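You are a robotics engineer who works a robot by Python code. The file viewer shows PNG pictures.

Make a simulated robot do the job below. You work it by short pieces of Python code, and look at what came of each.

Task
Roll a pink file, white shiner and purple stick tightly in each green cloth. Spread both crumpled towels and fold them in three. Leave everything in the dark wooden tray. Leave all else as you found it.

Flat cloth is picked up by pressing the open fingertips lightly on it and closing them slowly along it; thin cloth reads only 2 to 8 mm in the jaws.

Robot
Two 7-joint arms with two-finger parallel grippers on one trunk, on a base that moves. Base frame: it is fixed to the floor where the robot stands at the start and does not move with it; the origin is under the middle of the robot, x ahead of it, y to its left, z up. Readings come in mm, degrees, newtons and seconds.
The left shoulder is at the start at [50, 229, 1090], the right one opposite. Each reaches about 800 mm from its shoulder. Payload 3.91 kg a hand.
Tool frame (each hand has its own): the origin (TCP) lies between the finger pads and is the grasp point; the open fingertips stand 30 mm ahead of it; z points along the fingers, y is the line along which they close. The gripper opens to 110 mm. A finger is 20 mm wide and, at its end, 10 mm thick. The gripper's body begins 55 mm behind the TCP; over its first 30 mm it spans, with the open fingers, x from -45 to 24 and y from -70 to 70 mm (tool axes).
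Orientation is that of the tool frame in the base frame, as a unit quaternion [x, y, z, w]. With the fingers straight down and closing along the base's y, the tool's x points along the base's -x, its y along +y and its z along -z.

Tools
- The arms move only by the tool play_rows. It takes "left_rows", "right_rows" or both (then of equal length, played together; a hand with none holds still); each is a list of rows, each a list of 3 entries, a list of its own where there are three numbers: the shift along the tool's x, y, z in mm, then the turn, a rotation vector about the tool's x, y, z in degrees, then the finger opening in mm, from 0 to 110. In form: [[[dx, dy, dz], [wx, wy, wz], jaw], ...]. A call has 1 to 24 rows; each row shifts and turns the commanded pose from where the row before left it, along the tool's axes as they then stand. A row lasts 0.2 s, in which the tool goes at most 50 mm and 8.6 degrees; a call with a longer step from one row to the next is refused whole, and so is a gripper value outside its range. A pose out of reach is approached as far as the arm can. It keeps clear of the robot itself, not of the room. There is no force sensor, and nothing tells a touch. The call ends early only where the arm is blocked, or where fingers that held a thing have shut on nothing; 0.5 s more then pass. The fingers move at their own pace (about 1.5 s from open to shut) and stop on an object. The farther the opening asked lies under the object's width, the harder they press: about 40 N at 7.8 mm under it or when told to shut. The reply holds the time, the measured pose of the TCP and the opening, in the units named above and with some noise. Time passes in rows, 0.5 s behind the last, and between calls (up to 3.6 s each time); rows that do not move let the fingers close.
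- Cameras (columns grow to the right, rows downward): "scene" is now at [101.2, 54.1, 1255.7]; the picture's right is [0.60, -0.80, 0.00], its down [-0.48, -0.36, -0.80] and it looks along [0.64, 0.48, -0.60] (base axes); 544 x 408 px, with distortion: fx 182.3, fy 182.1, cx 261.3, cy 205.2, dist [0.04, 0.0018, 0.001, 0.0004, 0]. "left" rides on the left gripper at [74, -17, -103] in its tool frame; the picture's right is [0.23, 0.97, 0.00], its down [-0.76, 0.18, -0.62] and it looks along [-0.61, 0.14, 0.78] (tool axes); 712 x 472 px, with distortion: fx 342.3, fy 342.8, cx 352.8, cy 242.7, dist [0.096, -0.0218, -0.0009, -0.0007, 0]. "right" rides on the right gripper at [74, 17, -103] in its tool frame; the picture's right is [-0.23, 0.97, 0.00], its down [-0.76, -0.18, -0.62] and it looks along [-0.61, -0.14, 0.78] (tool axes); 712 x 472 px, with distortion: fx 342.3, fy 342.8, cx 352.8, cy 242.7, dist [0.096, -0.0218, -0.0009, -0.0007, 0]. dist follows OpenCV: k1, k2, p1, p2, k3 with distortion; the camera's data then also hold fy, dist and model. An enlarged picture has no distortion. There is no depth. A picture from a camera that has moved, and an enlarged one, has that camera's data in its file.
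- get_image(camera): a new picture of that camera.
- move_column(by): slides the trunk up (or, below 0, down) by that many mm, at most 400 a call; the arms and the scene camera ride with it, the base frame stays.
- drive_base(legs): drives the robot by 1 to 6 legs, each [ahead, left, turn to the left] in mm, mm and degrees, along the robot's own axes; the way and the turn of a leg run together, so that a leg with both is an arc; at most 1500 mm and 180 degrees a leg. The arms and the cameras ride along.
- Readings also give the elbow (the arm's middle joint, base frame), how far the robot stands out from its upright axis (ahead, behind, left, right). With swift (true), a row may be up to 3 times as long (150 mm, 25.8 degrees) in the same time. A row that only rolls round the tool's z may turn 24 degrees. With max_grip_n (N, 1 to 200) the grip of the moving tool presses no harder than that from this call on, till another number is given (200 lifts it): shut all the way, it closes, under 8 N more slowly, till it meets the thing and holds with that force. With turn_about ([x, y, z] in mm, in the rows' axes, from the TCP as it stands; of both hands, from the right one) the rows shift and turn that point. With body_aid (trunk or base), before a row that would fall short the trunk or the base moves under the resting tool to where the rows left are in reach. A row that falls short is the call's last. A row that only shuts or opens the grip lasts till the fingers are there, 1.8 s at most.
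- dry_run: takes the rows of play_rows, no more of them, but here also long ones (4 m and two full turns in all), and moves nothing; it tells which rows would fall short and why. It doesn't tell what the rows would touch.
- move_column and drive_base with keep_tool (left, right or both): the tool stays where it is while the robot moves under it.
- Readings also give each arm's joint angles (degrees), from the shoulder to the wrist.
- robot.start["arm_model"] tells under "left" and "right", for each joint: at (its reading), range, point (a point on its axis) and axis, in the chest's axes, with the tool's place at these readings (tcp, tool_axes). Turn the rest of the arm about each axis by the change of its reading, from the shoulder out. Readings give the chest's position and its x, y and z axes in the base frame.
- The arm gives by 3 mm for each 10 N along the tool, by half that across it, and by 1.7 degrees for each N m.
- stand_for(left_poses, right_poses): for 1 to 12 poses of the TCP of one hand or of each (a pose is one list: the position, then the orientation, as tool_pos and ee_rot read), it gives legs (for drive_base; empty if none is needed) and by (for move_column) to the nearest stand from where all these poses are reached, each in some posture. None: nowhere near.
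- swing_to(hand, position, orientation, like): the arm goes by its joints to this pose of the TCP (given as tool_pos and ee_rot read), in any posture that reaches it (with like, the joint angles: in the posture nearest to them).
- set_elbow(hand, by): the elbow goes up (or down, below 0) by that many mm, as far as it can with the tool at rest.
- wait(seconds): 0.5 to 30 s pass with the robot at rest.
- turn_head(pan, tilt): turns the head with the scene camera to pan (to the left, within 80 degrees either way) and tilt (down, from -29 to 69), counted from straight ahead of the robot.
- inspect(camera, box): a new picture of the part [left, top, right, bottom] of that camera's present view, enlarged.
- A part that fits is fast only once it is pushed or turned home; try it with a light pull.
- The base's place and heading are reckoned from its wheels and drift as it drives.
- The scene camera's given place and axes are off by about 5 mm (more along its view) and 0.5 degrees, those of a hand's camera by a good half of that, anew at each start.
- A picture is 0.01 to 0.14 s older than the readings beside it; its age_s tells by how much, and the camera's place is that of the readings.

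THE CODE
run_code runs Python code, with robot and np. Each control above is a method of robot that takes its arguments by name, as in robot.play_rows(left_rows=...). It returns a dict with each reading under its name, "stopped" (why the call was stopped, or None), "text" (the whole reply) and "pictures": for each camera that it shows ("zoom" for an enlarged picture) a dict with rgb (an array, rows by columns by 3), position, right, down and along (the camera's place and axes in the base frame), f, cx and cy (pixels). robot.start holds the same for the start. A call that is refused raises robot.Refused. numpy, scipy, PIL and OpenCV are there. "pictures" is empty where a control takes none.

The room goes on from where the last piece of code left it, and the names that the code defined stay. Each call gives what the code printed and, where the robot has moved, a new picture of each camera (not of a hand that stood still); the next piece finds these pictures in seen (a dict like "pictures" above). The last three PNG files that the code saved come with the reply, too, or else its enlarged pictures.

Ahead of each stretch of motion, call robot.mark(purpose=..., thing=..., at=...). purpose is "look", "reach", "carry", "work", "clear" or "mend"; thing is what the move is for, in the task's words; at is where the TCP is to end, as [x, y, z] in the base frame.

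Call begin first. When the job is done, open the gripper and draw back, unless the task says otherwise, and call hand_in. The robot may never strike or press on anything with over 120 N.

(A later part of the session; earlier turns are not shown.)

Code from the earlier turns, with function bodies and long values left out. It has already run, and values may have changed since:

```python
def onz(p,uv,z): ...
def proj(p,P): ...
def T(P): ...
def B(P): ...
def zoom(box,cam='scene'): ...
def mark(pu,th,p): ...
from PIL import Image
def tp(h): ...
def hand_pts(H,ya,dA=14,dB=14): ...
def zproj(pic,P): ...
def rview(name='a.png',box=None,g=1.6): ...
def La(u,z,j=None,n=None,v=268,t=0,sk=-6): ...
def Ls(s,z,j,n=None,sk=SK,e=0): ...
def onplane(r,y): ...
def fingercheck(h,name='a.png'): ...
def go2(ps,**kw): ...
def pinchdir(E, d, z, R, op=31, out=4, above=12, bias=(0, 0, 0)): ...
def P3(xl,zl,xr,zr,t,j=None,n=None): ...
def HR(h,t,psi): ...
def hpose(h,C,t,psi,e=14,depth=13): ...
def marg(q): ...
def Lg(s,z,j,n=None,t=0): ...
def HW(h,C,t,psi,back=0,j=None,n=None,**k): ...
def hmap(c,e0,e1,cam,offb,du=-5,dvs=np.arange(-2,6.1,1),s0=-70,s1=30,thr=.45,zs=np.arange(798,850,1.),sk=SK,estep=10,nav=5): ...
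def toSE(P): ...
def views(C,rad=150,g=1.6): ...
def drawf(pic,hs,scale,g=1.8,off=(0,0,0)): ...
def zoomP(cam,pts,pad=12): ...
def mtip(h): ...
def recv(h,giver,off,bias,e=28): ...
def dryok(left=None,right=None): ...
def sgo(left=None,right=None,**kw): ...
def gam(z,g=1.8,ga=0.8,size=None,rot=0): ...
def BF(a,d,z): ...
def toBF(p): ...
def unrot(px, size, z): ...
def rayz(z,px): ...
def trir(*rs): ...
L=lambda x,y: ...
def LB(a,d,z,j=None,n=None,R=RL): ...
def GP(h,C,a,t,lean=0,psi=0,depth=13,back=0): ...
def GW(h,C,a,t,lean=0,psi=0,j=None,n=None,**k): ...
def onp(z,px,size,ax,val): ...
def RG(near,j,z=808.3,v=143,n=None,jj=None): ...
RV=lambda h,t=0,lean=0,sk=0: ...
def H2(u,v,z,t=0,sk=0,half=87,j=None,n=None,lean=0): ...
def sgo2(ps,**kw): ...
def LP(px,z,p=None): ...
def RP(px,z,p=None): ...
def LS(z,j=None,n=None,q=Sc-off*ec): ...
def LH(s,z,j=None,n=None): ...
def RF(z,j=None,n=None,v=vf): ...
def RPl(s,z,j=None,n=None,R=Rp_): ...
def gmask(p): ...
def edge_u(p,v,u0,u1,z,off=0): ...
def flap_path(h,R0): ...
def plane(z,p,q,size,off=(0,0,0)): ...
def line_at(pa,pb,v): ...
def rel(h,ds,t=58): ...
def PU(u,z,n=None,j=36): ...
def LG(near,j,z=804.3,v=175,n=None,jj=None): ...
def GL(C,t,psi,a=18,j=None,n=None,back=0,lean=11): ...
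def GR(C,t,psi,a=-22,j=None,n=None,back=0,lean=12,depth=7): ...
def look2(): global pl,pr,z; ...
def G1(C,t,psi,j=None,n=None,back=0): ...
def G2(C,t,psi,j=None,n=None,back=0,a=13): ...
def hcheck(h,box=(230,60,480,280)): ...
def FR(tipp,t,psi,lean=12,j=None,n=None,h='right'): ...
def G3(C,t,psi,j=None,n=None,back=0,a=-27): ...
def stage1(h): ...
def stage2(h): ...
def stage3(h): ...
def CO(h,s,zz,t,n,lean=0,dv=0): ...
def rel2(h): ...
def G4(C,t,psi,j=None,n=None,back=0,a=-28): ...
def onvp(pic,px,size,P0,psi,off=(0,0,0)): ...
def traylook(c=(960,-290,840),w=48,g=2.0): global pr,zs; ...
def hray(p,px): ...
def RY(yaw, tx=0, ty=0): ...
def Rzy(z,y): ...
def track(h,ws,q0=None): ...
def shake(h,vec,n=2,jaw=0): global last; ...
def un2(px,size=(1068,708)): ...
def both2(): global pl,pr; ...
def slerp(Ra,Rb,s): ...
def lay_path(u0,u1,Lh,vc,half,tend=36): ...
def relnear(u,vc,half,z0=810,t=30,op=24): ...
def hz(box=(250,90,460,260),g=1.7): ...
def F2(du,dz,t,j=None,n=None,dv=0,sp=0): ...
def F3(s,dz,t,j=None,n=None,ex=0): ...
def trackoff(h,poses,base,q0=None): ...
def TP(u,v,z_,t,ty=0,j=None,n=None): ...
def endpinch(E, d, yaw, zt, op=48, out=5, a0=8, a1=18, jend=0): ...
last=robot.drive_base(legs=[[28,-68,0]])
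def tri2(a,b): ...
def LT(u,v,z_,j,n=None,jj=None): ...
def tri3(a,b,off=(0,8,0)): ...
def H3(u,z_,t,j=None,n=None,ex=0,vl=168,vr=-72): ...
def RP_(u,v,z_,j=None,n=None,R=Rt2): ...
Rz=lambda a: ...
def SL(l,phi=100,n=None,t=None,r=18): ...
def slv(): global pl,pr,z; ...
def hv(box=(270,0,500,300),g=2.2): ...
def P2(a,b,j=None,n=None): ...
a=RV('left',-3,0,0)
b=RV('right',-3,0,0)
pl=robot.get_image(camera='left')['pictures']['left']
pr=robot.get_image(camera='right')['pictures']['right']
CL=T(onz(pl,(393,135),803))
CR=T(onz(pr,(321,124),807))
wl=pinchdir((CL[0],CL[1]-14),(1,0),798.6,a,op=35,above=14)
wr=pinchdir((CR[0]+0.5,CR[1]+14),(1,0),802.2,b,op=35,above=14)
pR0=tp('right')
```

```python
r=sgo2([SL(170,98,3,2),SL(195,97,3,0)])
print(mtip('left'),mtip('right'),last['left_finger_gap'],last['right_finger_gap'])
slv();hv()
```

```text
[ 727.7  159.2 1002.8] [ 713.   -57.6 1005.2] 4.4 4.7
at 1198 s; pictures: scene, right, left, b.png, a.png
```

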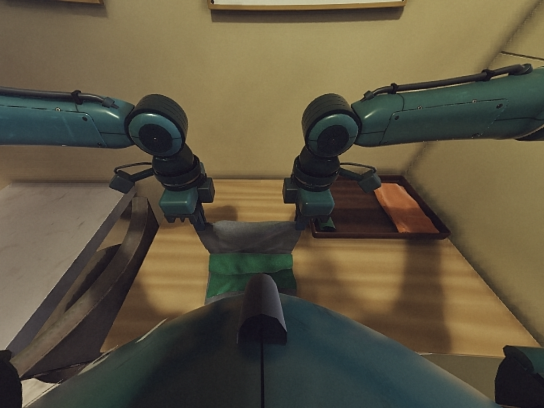

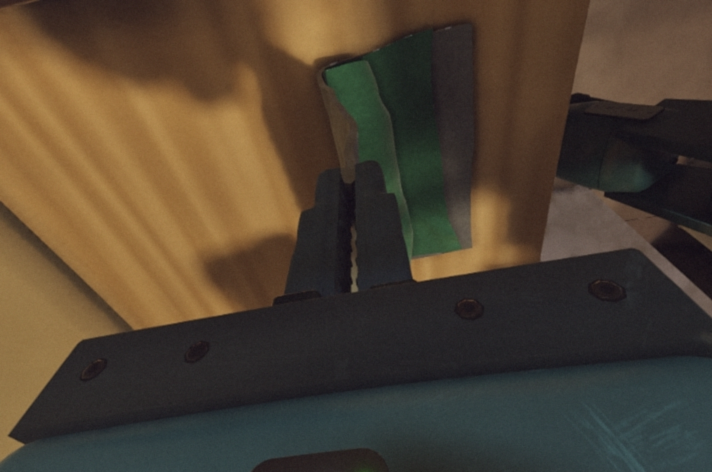

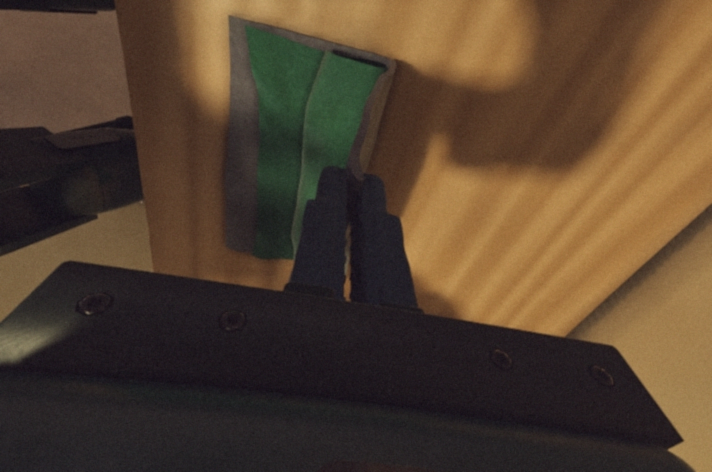

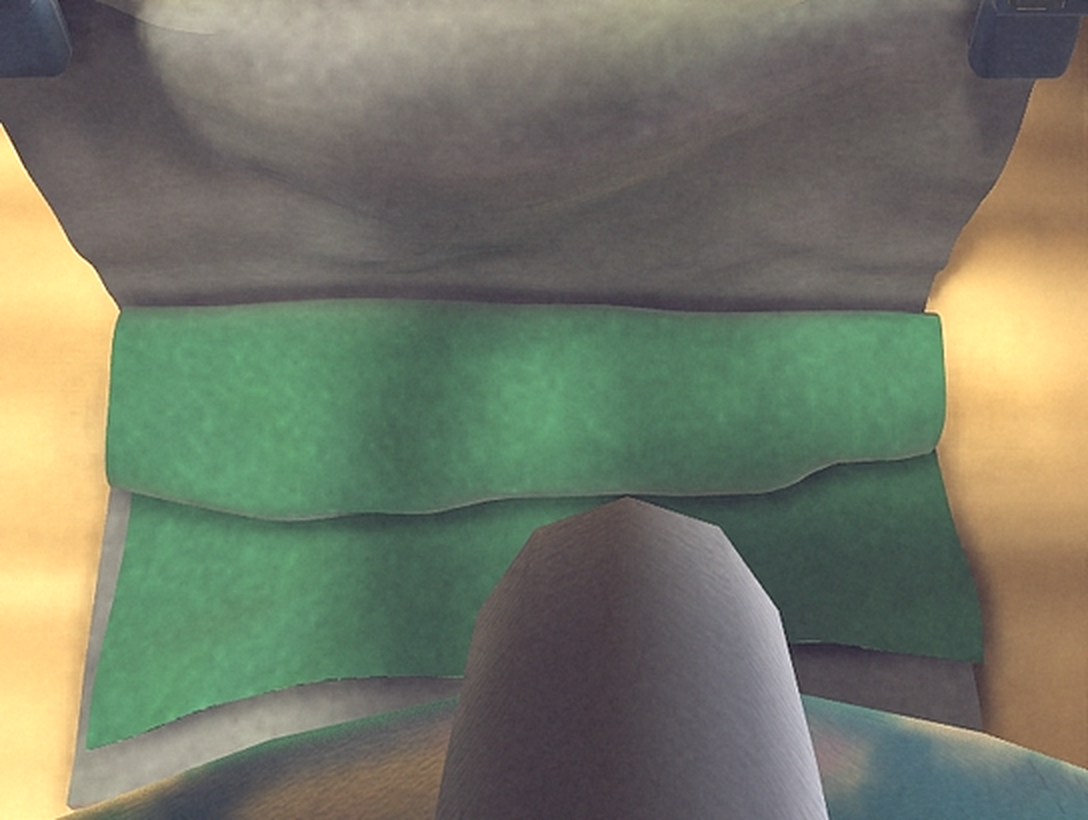

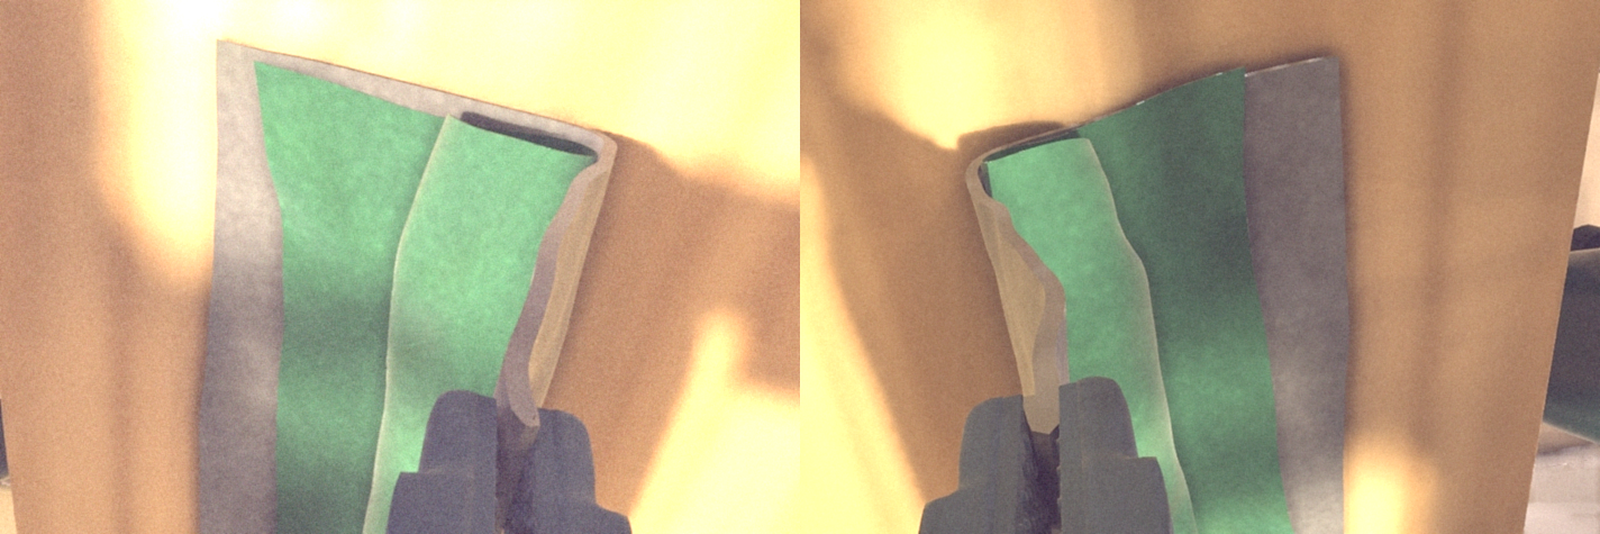

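```python
r=sgo2([SL(215,96,3,-2),SL(235,96,3,-3)])
print(mtip('left'),mtip('right'),last['left_finger_gap'],last['right_finger_gap'])
slv();hv()
```

```text
[ 687.6  159.1 1042.1] [ 672.1  -57.7 1045.3] 4.4 4.7
at 1201 s; pictures: scene, right, left, b.png, a.png
```

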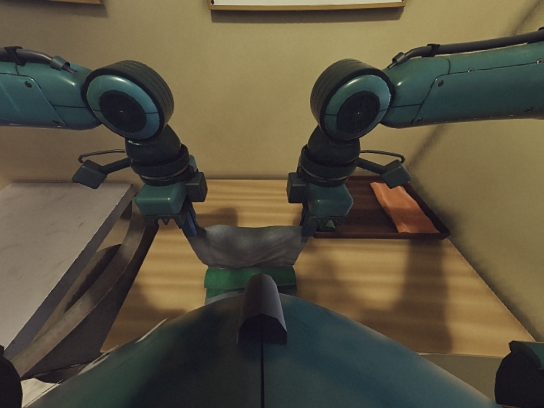

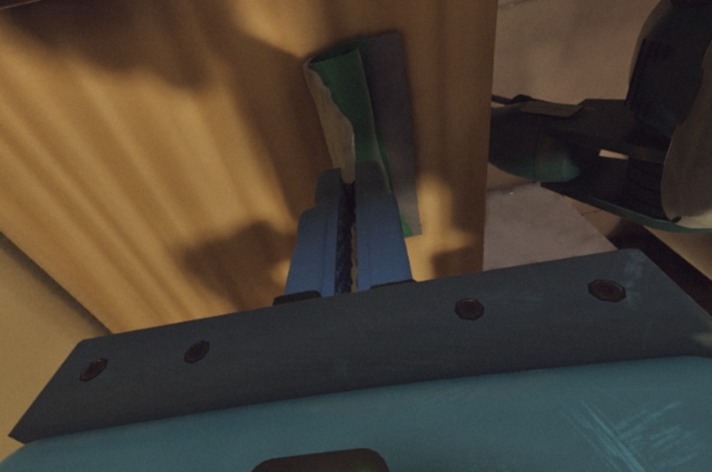

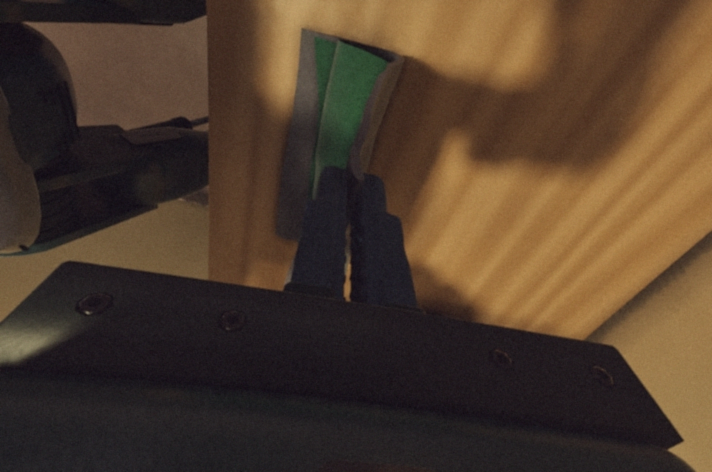

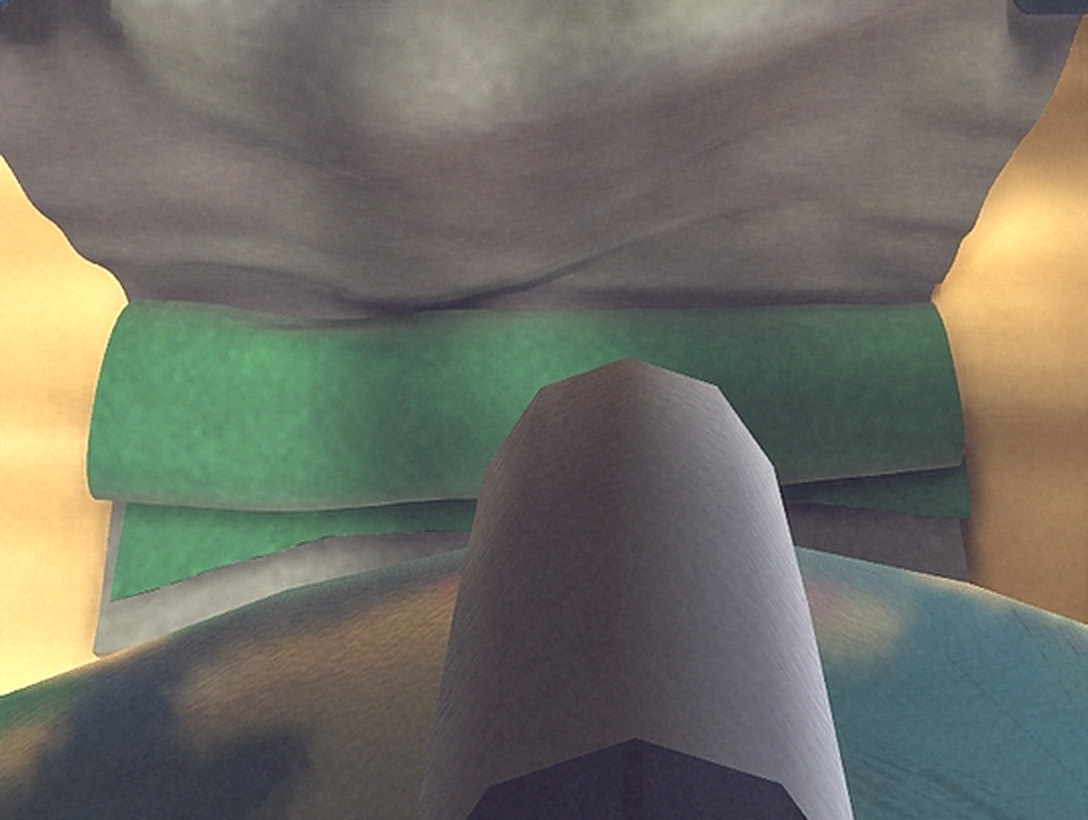

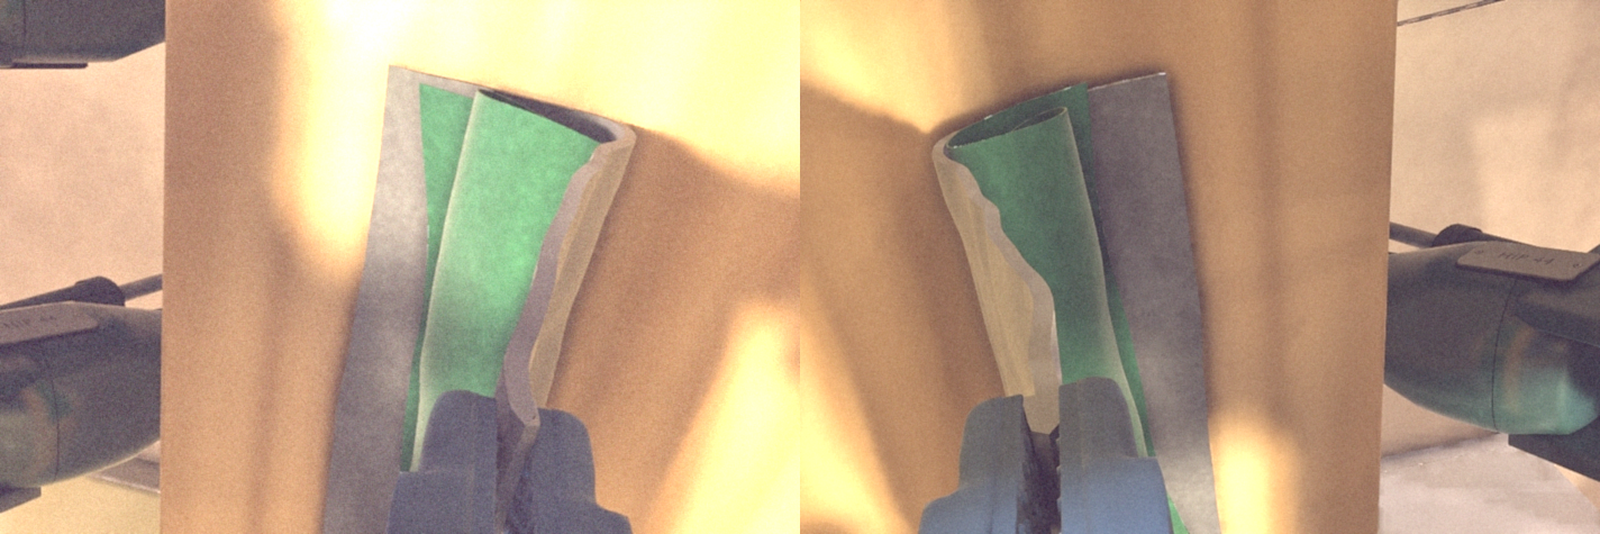

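```python
r=sgo2([SL(254,95,3,-5),SL(270,94,3,-7)])
print(mtip('left'),mtip('right'),last['left_finger_gap'],last['right_finger_gap'])
slv();hv()
```

```text
[ 658.5  158.  1077.5] [ 642.9  -57.4 1080.5] 4.4 4.7
at 1203 s; pictures: scene, right, left, b.png, a.png
```

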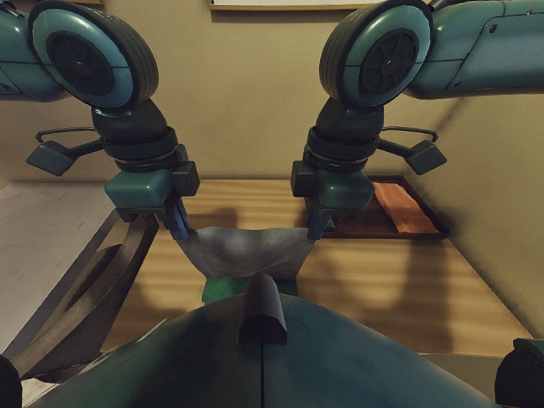

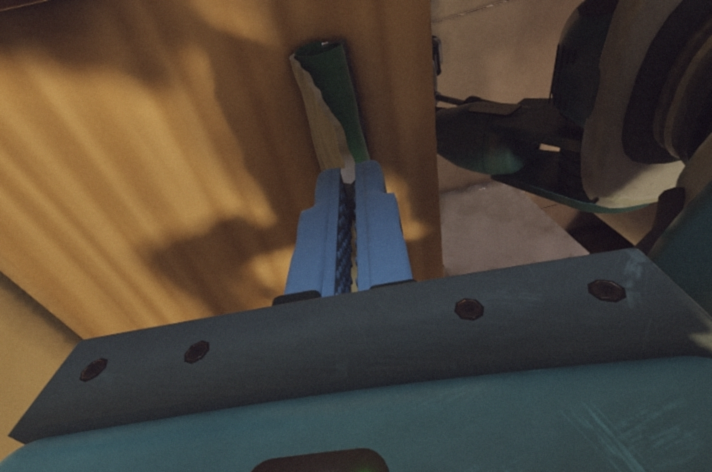

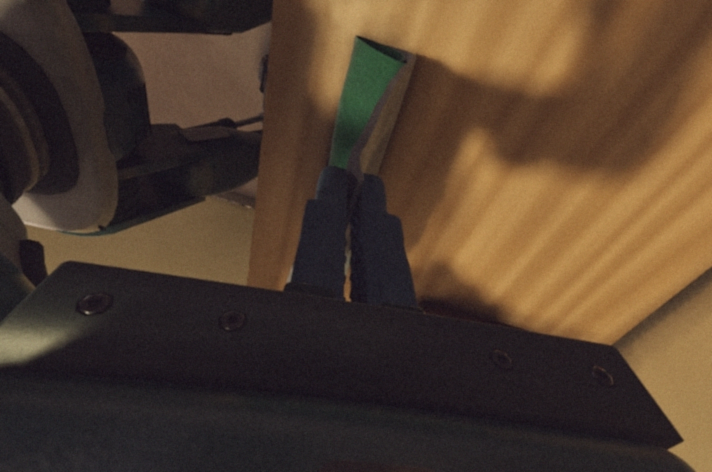

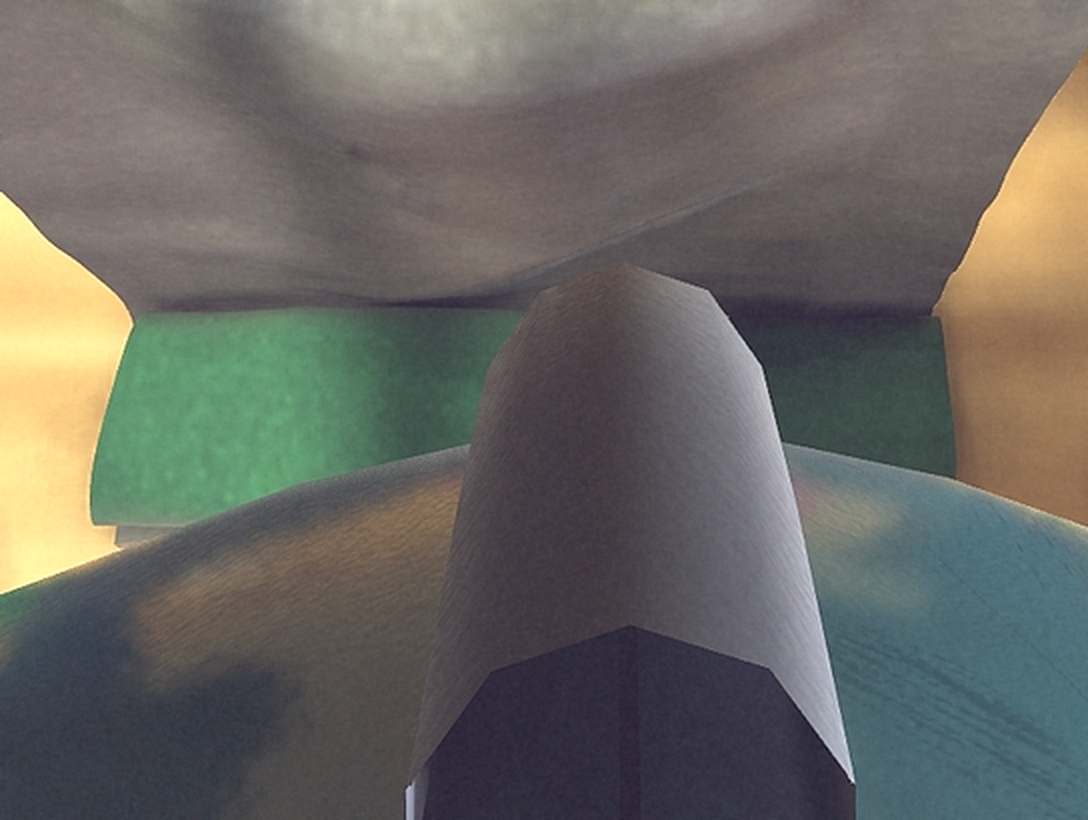

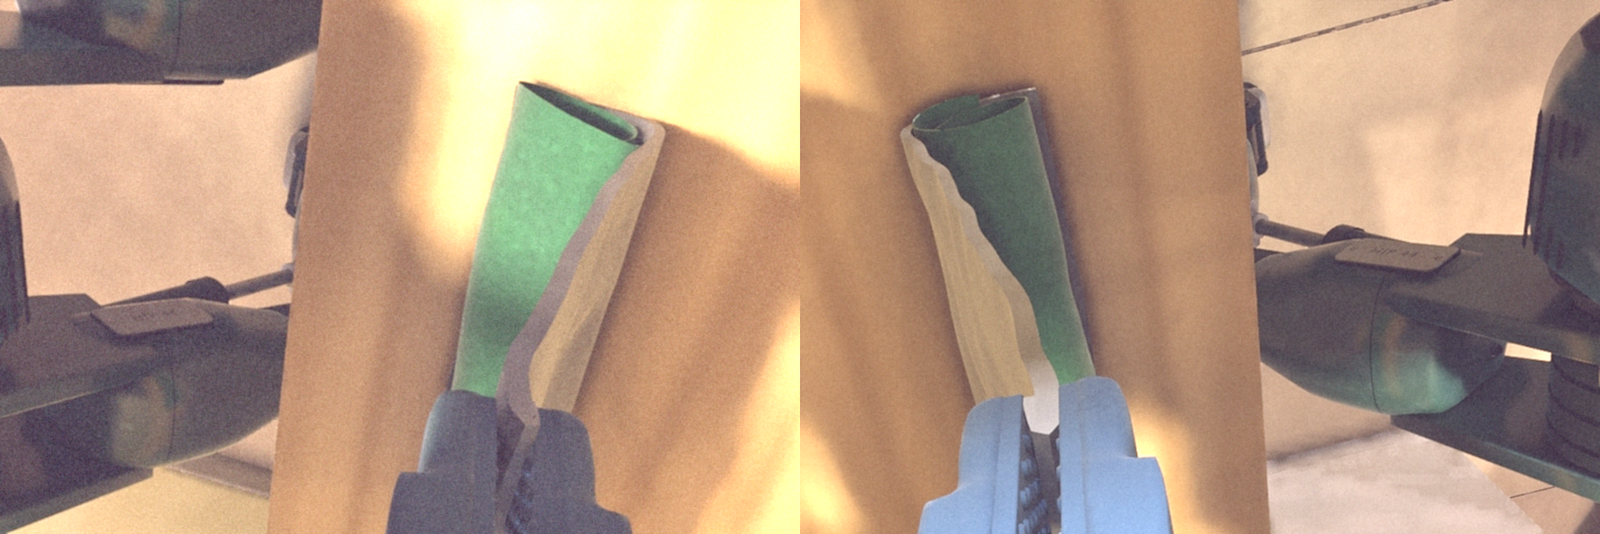

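```python
mark('work','grey towel',pR0+[20,0,16])
r=sgo2([SL(250,86,3,-6),SL(200,84,3,-5),SL(140,82,3,-5),SL(85,78,3,-6),SL(45,62,2,-7),F2(-1,16,-8,0,2),F2(20,16,-6,0,2)])
print(mtip('left'),mtip('right'),last['left_finger_gap'],last['right_finger_gap'])
ps=robot.get_image(camera='scene')['pictures']['scene']
q=proj(ps,[B((680,50,810))])[0];w=58
zs=zoom([q[0]-w,q[1]-w*.62,q[0]+w,q[1]+w*.62]);gam(zs,1.6,0.85,size=(1400,868)).save('b.png')
pl=robot.get_image(camera='left')['pictures']['left'];pr=robot.get_image(camera='right')['pictures']['right']
Image.fromarray(np.hstack([np.array(gam(p,2.0,0.75,size=(712,472))) for p in(pl,pr)])).save('a.png')
```

```text
[967.3 161.3 813.3] [953.7 -57.5 818.9] 4.4 4.7
at 1207 s; pictures: scene, right, left, b.png, a.png
```

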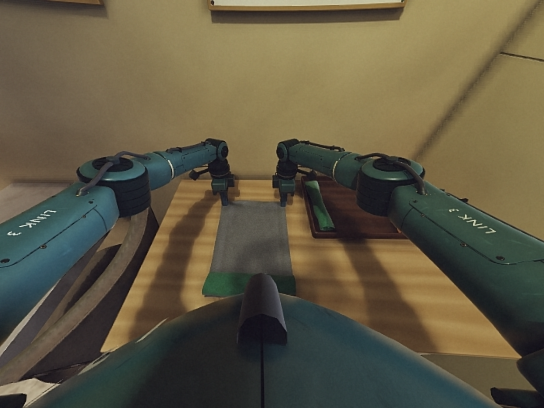

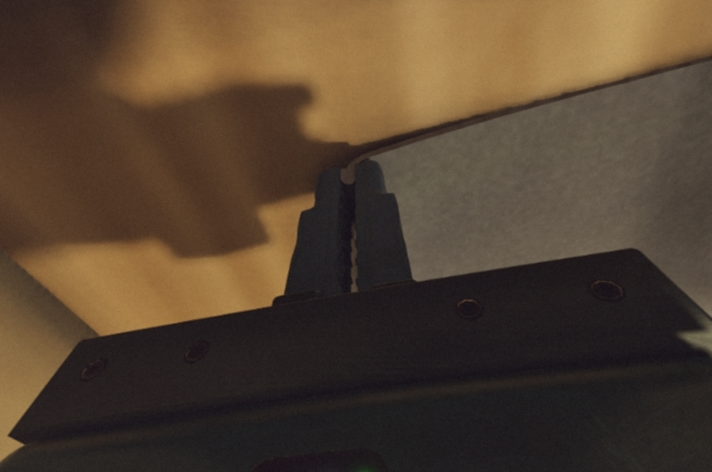

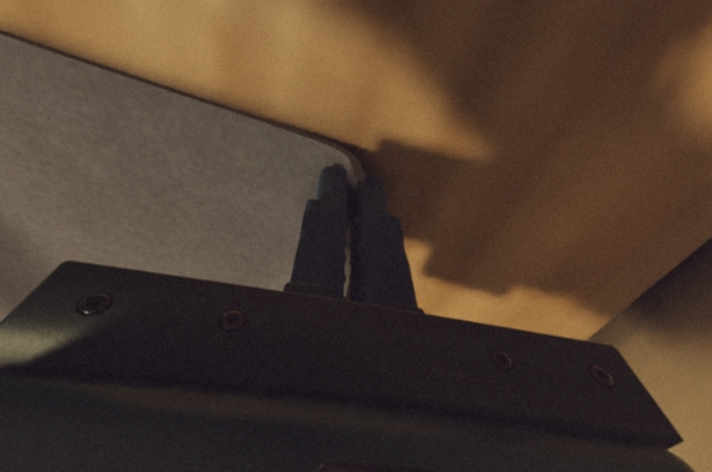

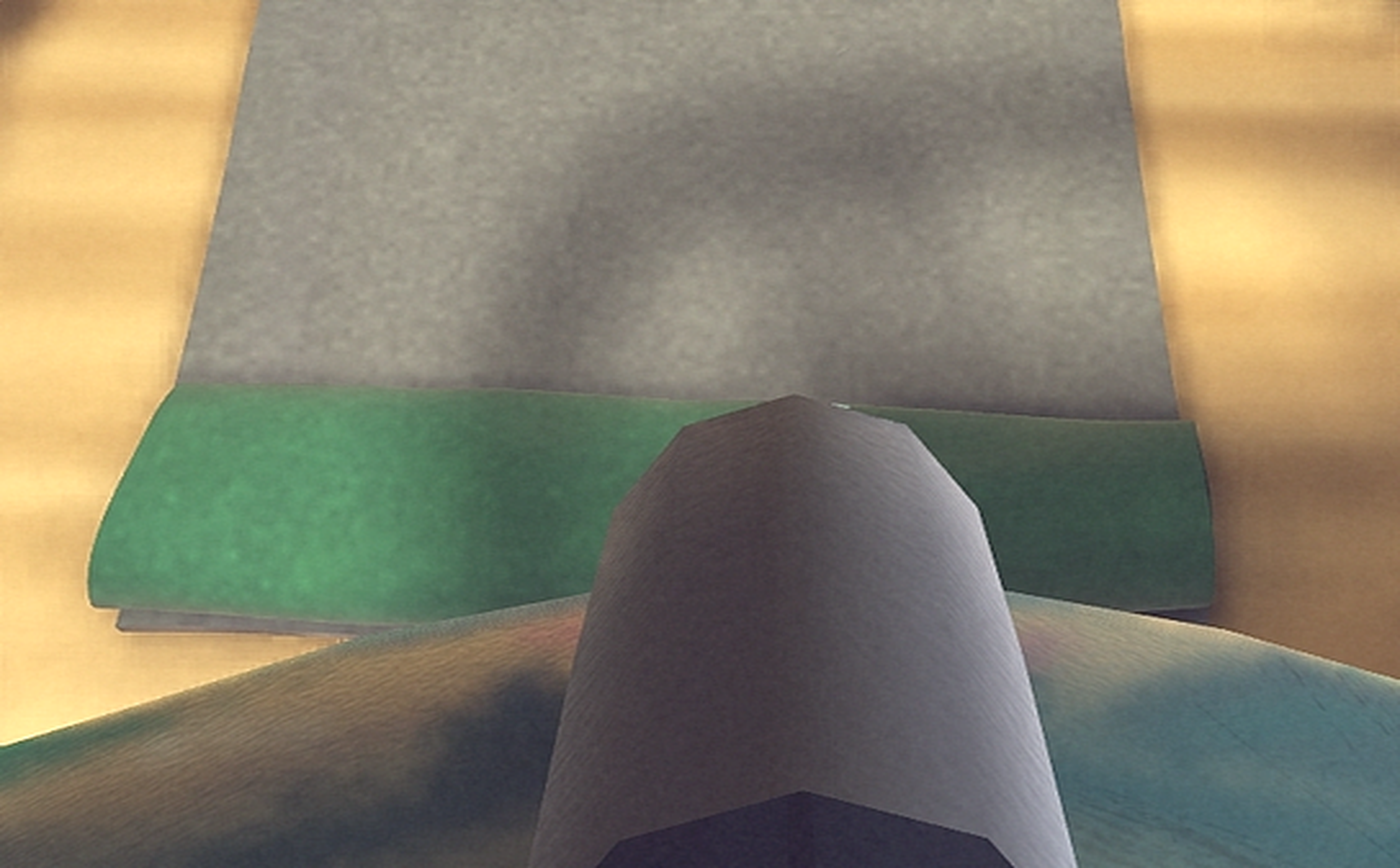

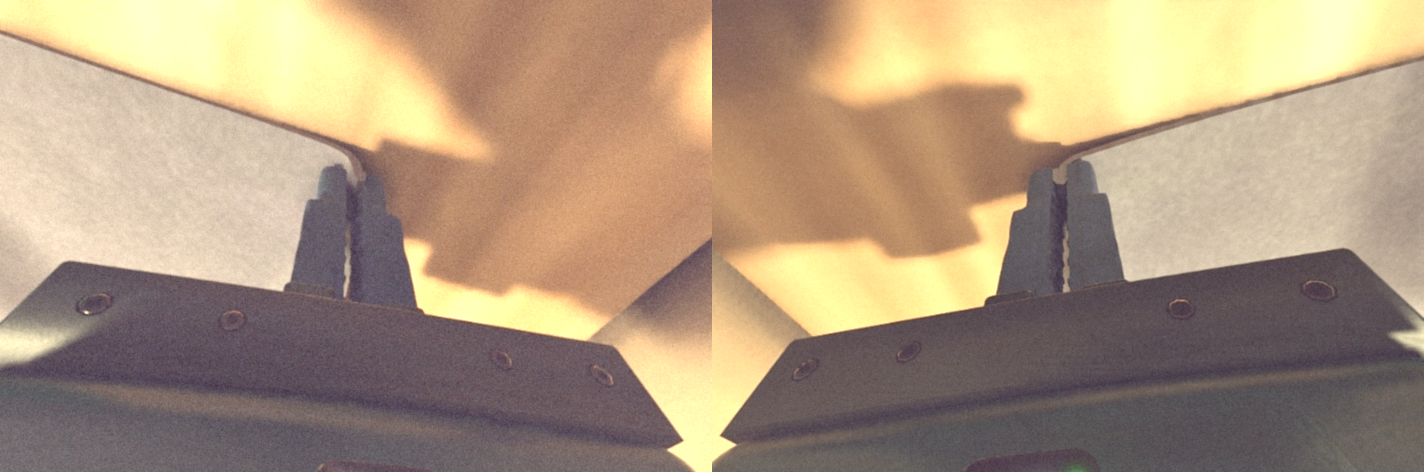

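```python
for px,zz in[((176,386),814),((92,603),813),((440,388),816),((440,622),813),((1194,422),814),((1210,603),813),((900,407),816),((118,628),805),((840,406),816)]:
    print(px,onp(zs,px,(1400,868),2,zz))
```

```text
(176, 386) [695.8 178.6 814. ]
(92, 603) [636.5 187.4 813. ]
(440, 388) [693.3 114.5 816. ]
(440, 622) [630.4 109.1 813. ]
(1194, 422) [681.2 -65.6 814. ]
(1210, 603) [632.3 -62.7 813. ]
(900, 407) [685.9   4.3 816. ]
(118, 628) [632.3 182.6 805. ]
(840, 406) [686.4  18.6 816. ]
at 1207 s; pictures: none, as the robot has not moved
```

```python
q=proj(ps,[B((770,55,805))])[0];w=62
zs=zoom([q[0]-w,q[1]-w*.85,q[0]+w,q[1]+w*.85]);gam(zs,1.5,0.85,size=(1200,1020)).save('b.png')
```

```text
at 1207 s; pictures: b.png
```

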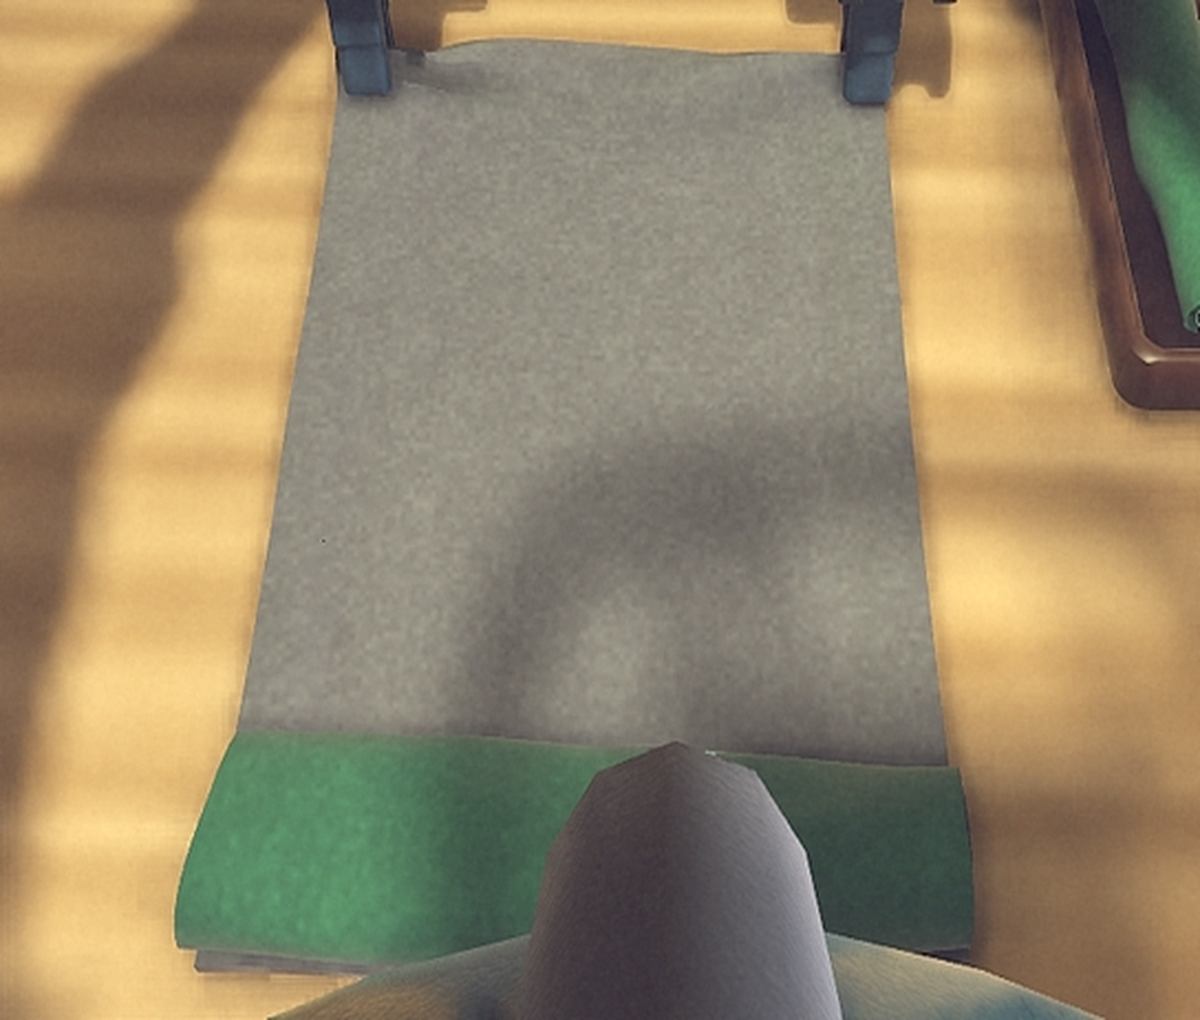

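```python
mark('clear','grey towel',pR0+[30,0,48])
r=sgo2([F2(23,17,-6,14,1),F2(28,19,-4,32,2),F2(29,48,0,36,2)],max_grip_n=30)
mark('reach','green cloth roll 2',(665,-5,850))
RL=RV('left',0,4);RRr=RV('right',0,4)
r=sgo2([P2((830,145,880),(820,-30,884),70,4),P2((700,130,870),(690,-8,874),96,4),P2((670,128,850),(664,-5,854),96,2)])
print(mtip('left'),mtip('right'),last['left_finger_gap'],last['right_finger_gap'])
pl=robot.get_image(camera='left')['pictures']['left'];pr=robot.get_image(camera='right')['pictures']['right']
Image.fromarray(np.hstack([np.array(gam(p,2.4,0.75,size=(890,590))) for p in(pl,pr)])).save('a.png')
```

```text
[668.3 127.6 849.6] [663.3  -5.  853.7] 96.2 96.2
at 1211 s; pictures: scene, right, left, a.png
```

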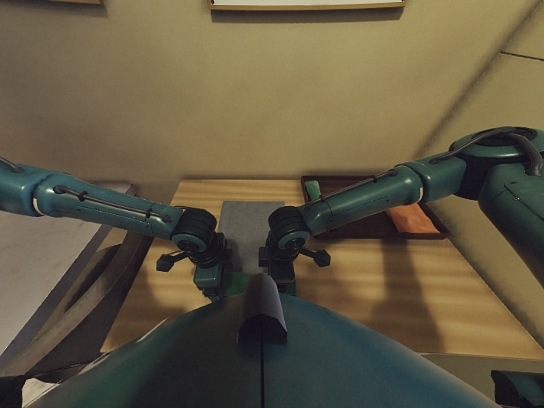

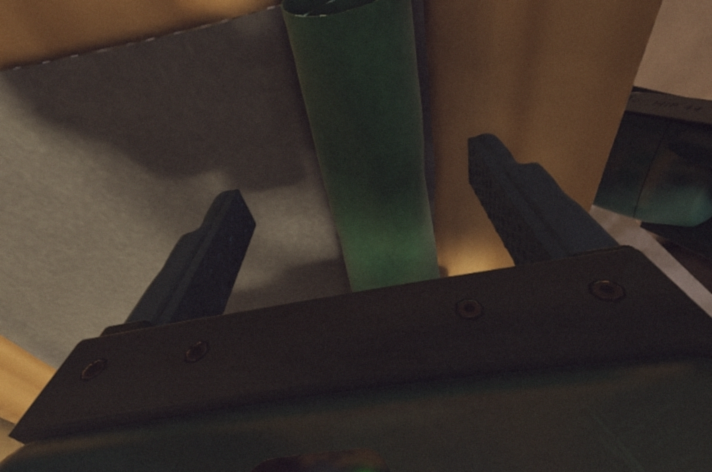

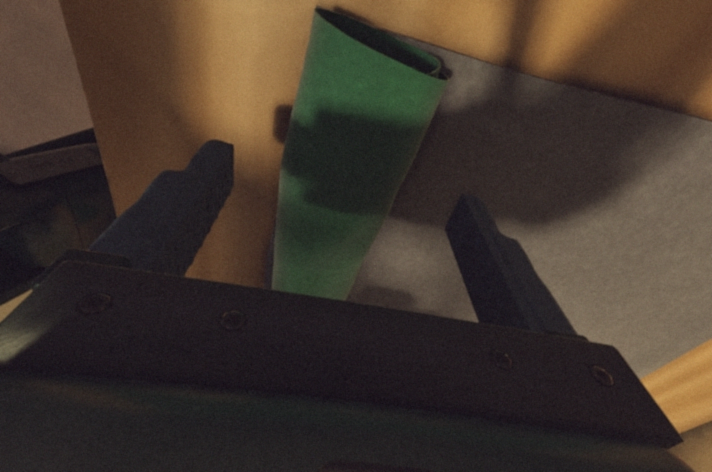

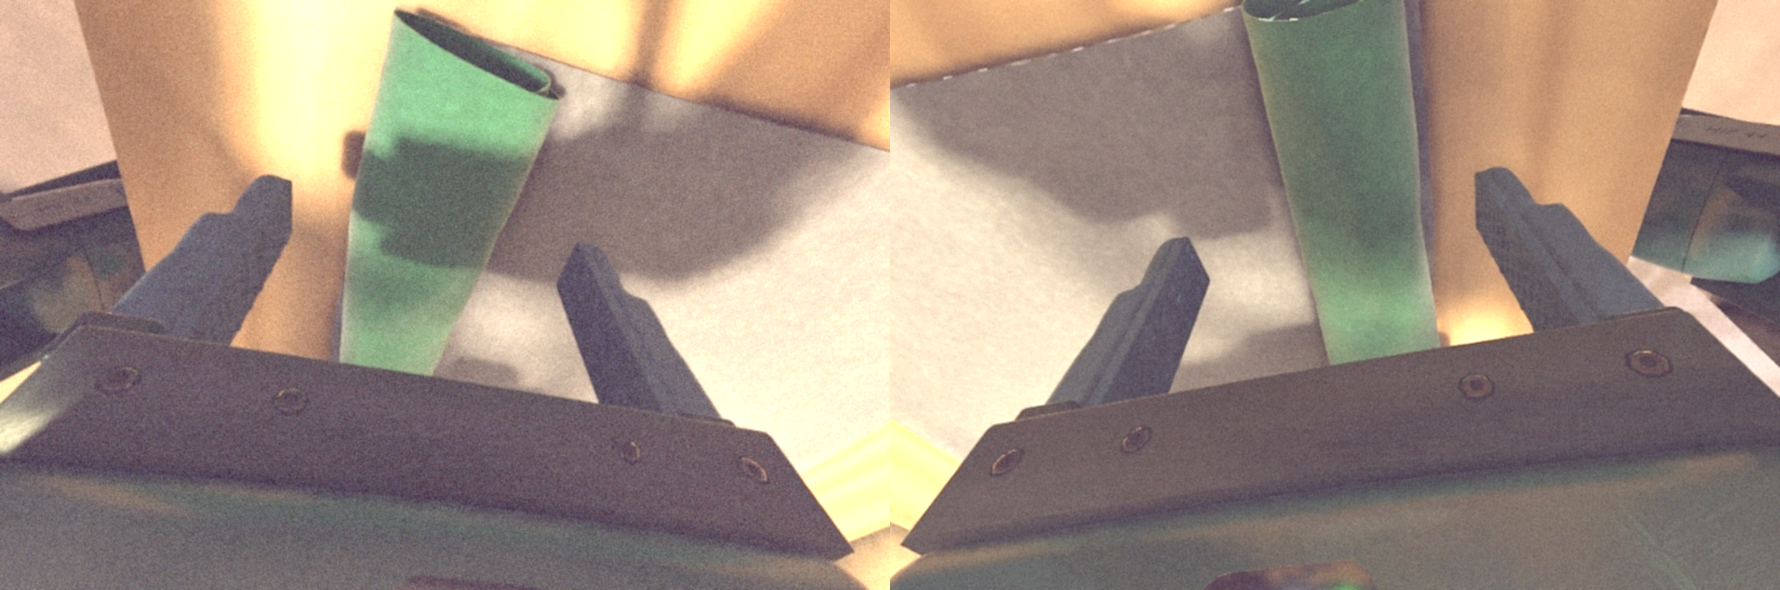

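```python
for px in[(317,10),(448,78),(290,120),(415,160),(274,250),(370,250)]: print('L',px,T(onz(pl,px,810)))
for px in[(283,10),(412,5),(312,140),(422,130),(345,270),(434,250)]: print('R',px,T(onz(pr,px,814)))
zl=zoom([300,0,470,113],'left');zr=zoom([265,0,435,113],'right')
Image.fromarray(np.hstack([np.array(gam(p,3.0,0.7,size=(850,565))) for p in(zl,zr)])).save('a.png')
```

```text
L (317, 10) [641.5 180.9 810. ]
L (448, 78) [702.3 169.9 810. ]
L (290, 120) [635.1 134.7 810. ]
L (415, 160) [702.1 129.  810. ]
L (274, 250) [633.8  44.3 810. ]
L (370, 250) [696.   59.9 810. ]
R (283, 10) [676.6 -66.3 814. ]
R (412, 5) [626.7 -56.2 814. ]
R (312, 140) [682.3 -12.9 814. ]
R (422, 130) [627.   -4.7 814. ]
R (345, 270) [689.5  85.3 814. ]
R (434, 250) [626.9  81.  814. ]
at 1211 s; pictures: a.png
```

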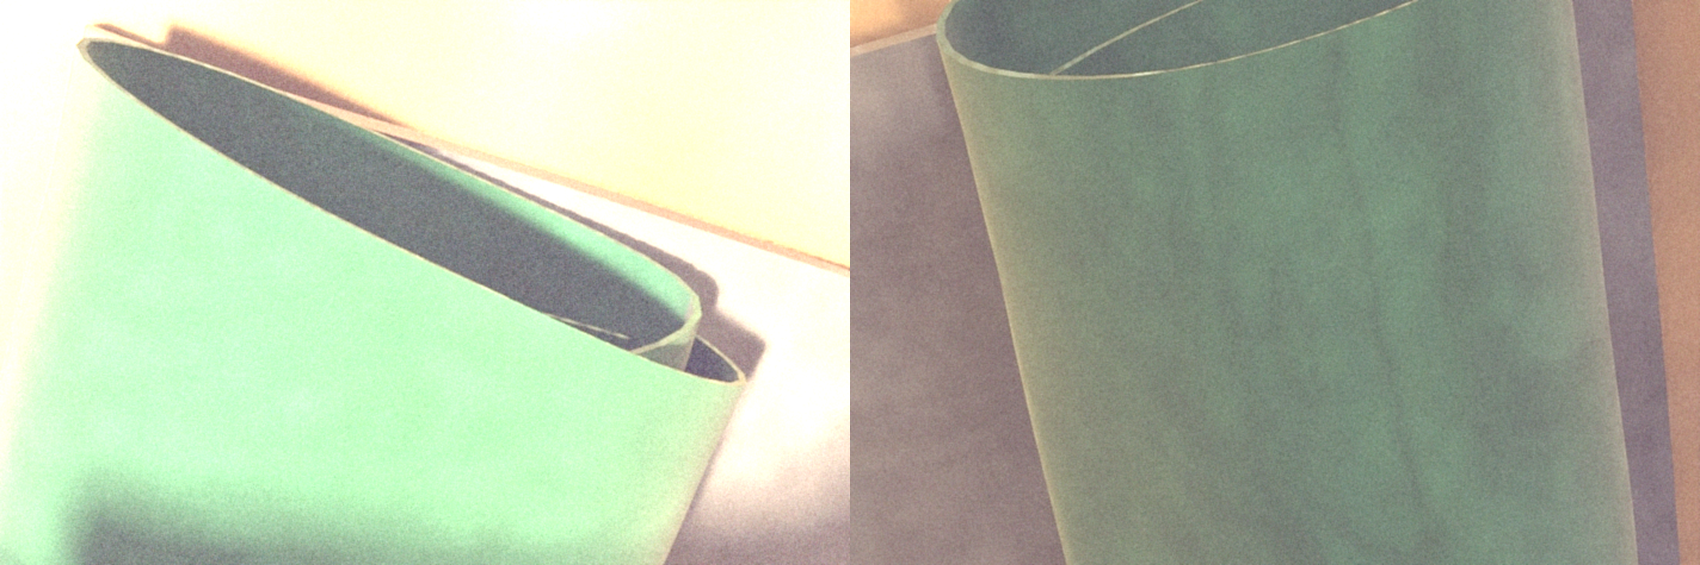

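```python
mark('work','green cloth roll 2',(690,-5,808))
r=sgo2([P2((674,128,822),(666,-5,826),96,2),P2((676,128,804),(668,-5,807.6),96,2),P2((690,128,804),(680,-5,807.6),96,2),P2((704,128,804.6),(690,-5,808.2),96,3)])
print(mtip('left'),mtip('right'))
def hl(g=2.6):
    global pl,pr
    pl=robot.get_image(camera='left')['pictures']['left'];pr=robot.get_image(camera='right')['pictures']['right']
    Image.fromarray(np.hstack([np.array(gam(p,g,0.75,size=(890,590))) for p in(pl,pr)])).save('a.png')
hl()
```

```text
[702.5 127.6 804.2] [689.6  -5.5 807.7]
at 1214 s; pictures: scene, right, left, a.png
```

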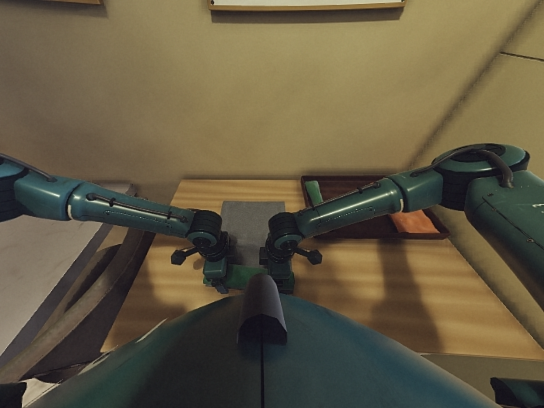

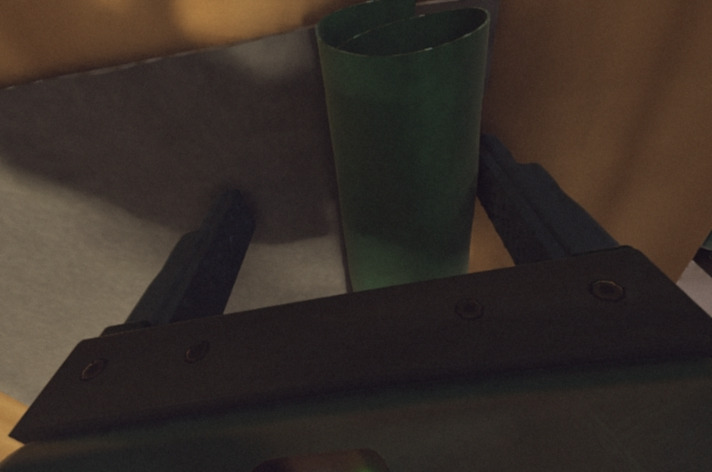

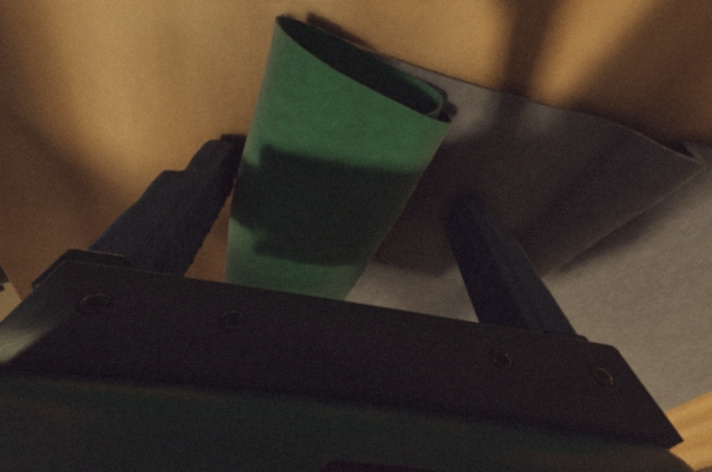

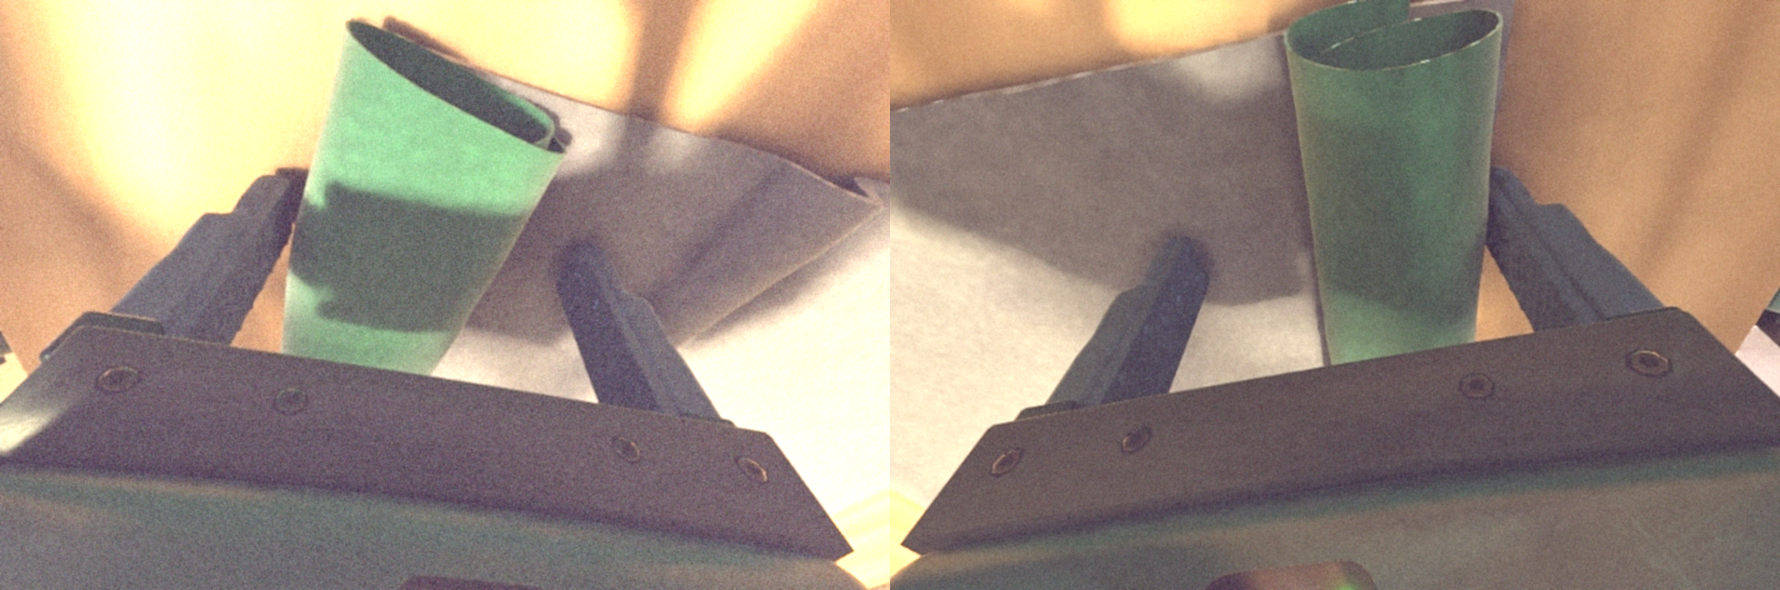

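```python
print(T(onz(pr,(497,8),805)),T(onz(pr,(415,12),807)),T(onz(pr,(318,40),814)),T(onz(pr,(489,15),814)),T(onz(pr,(335,170),814)))
mark('mend','grey towel',(676,128,808))
r=sgo2([P2((690,128,804),(690,-5,808.2),96,2),P2((675,128,804),(690,-5,808.2),96,2),P2((675,128,807.5),(690,-5,810),96,1)])
print(mtip('left'),mtip('right'));hl()
```

```text
[632.3 -56.2 805. ] [656.9 -61.9 807. ] [687.  -63.3 814. ] [637.1 -57.2 814. ] [693.7 -19.7 814. ]
[672.8 127.9 807.4] [689.5  -5.7 809.7]
at 1215 s; pictures: scene, left, a.png
```

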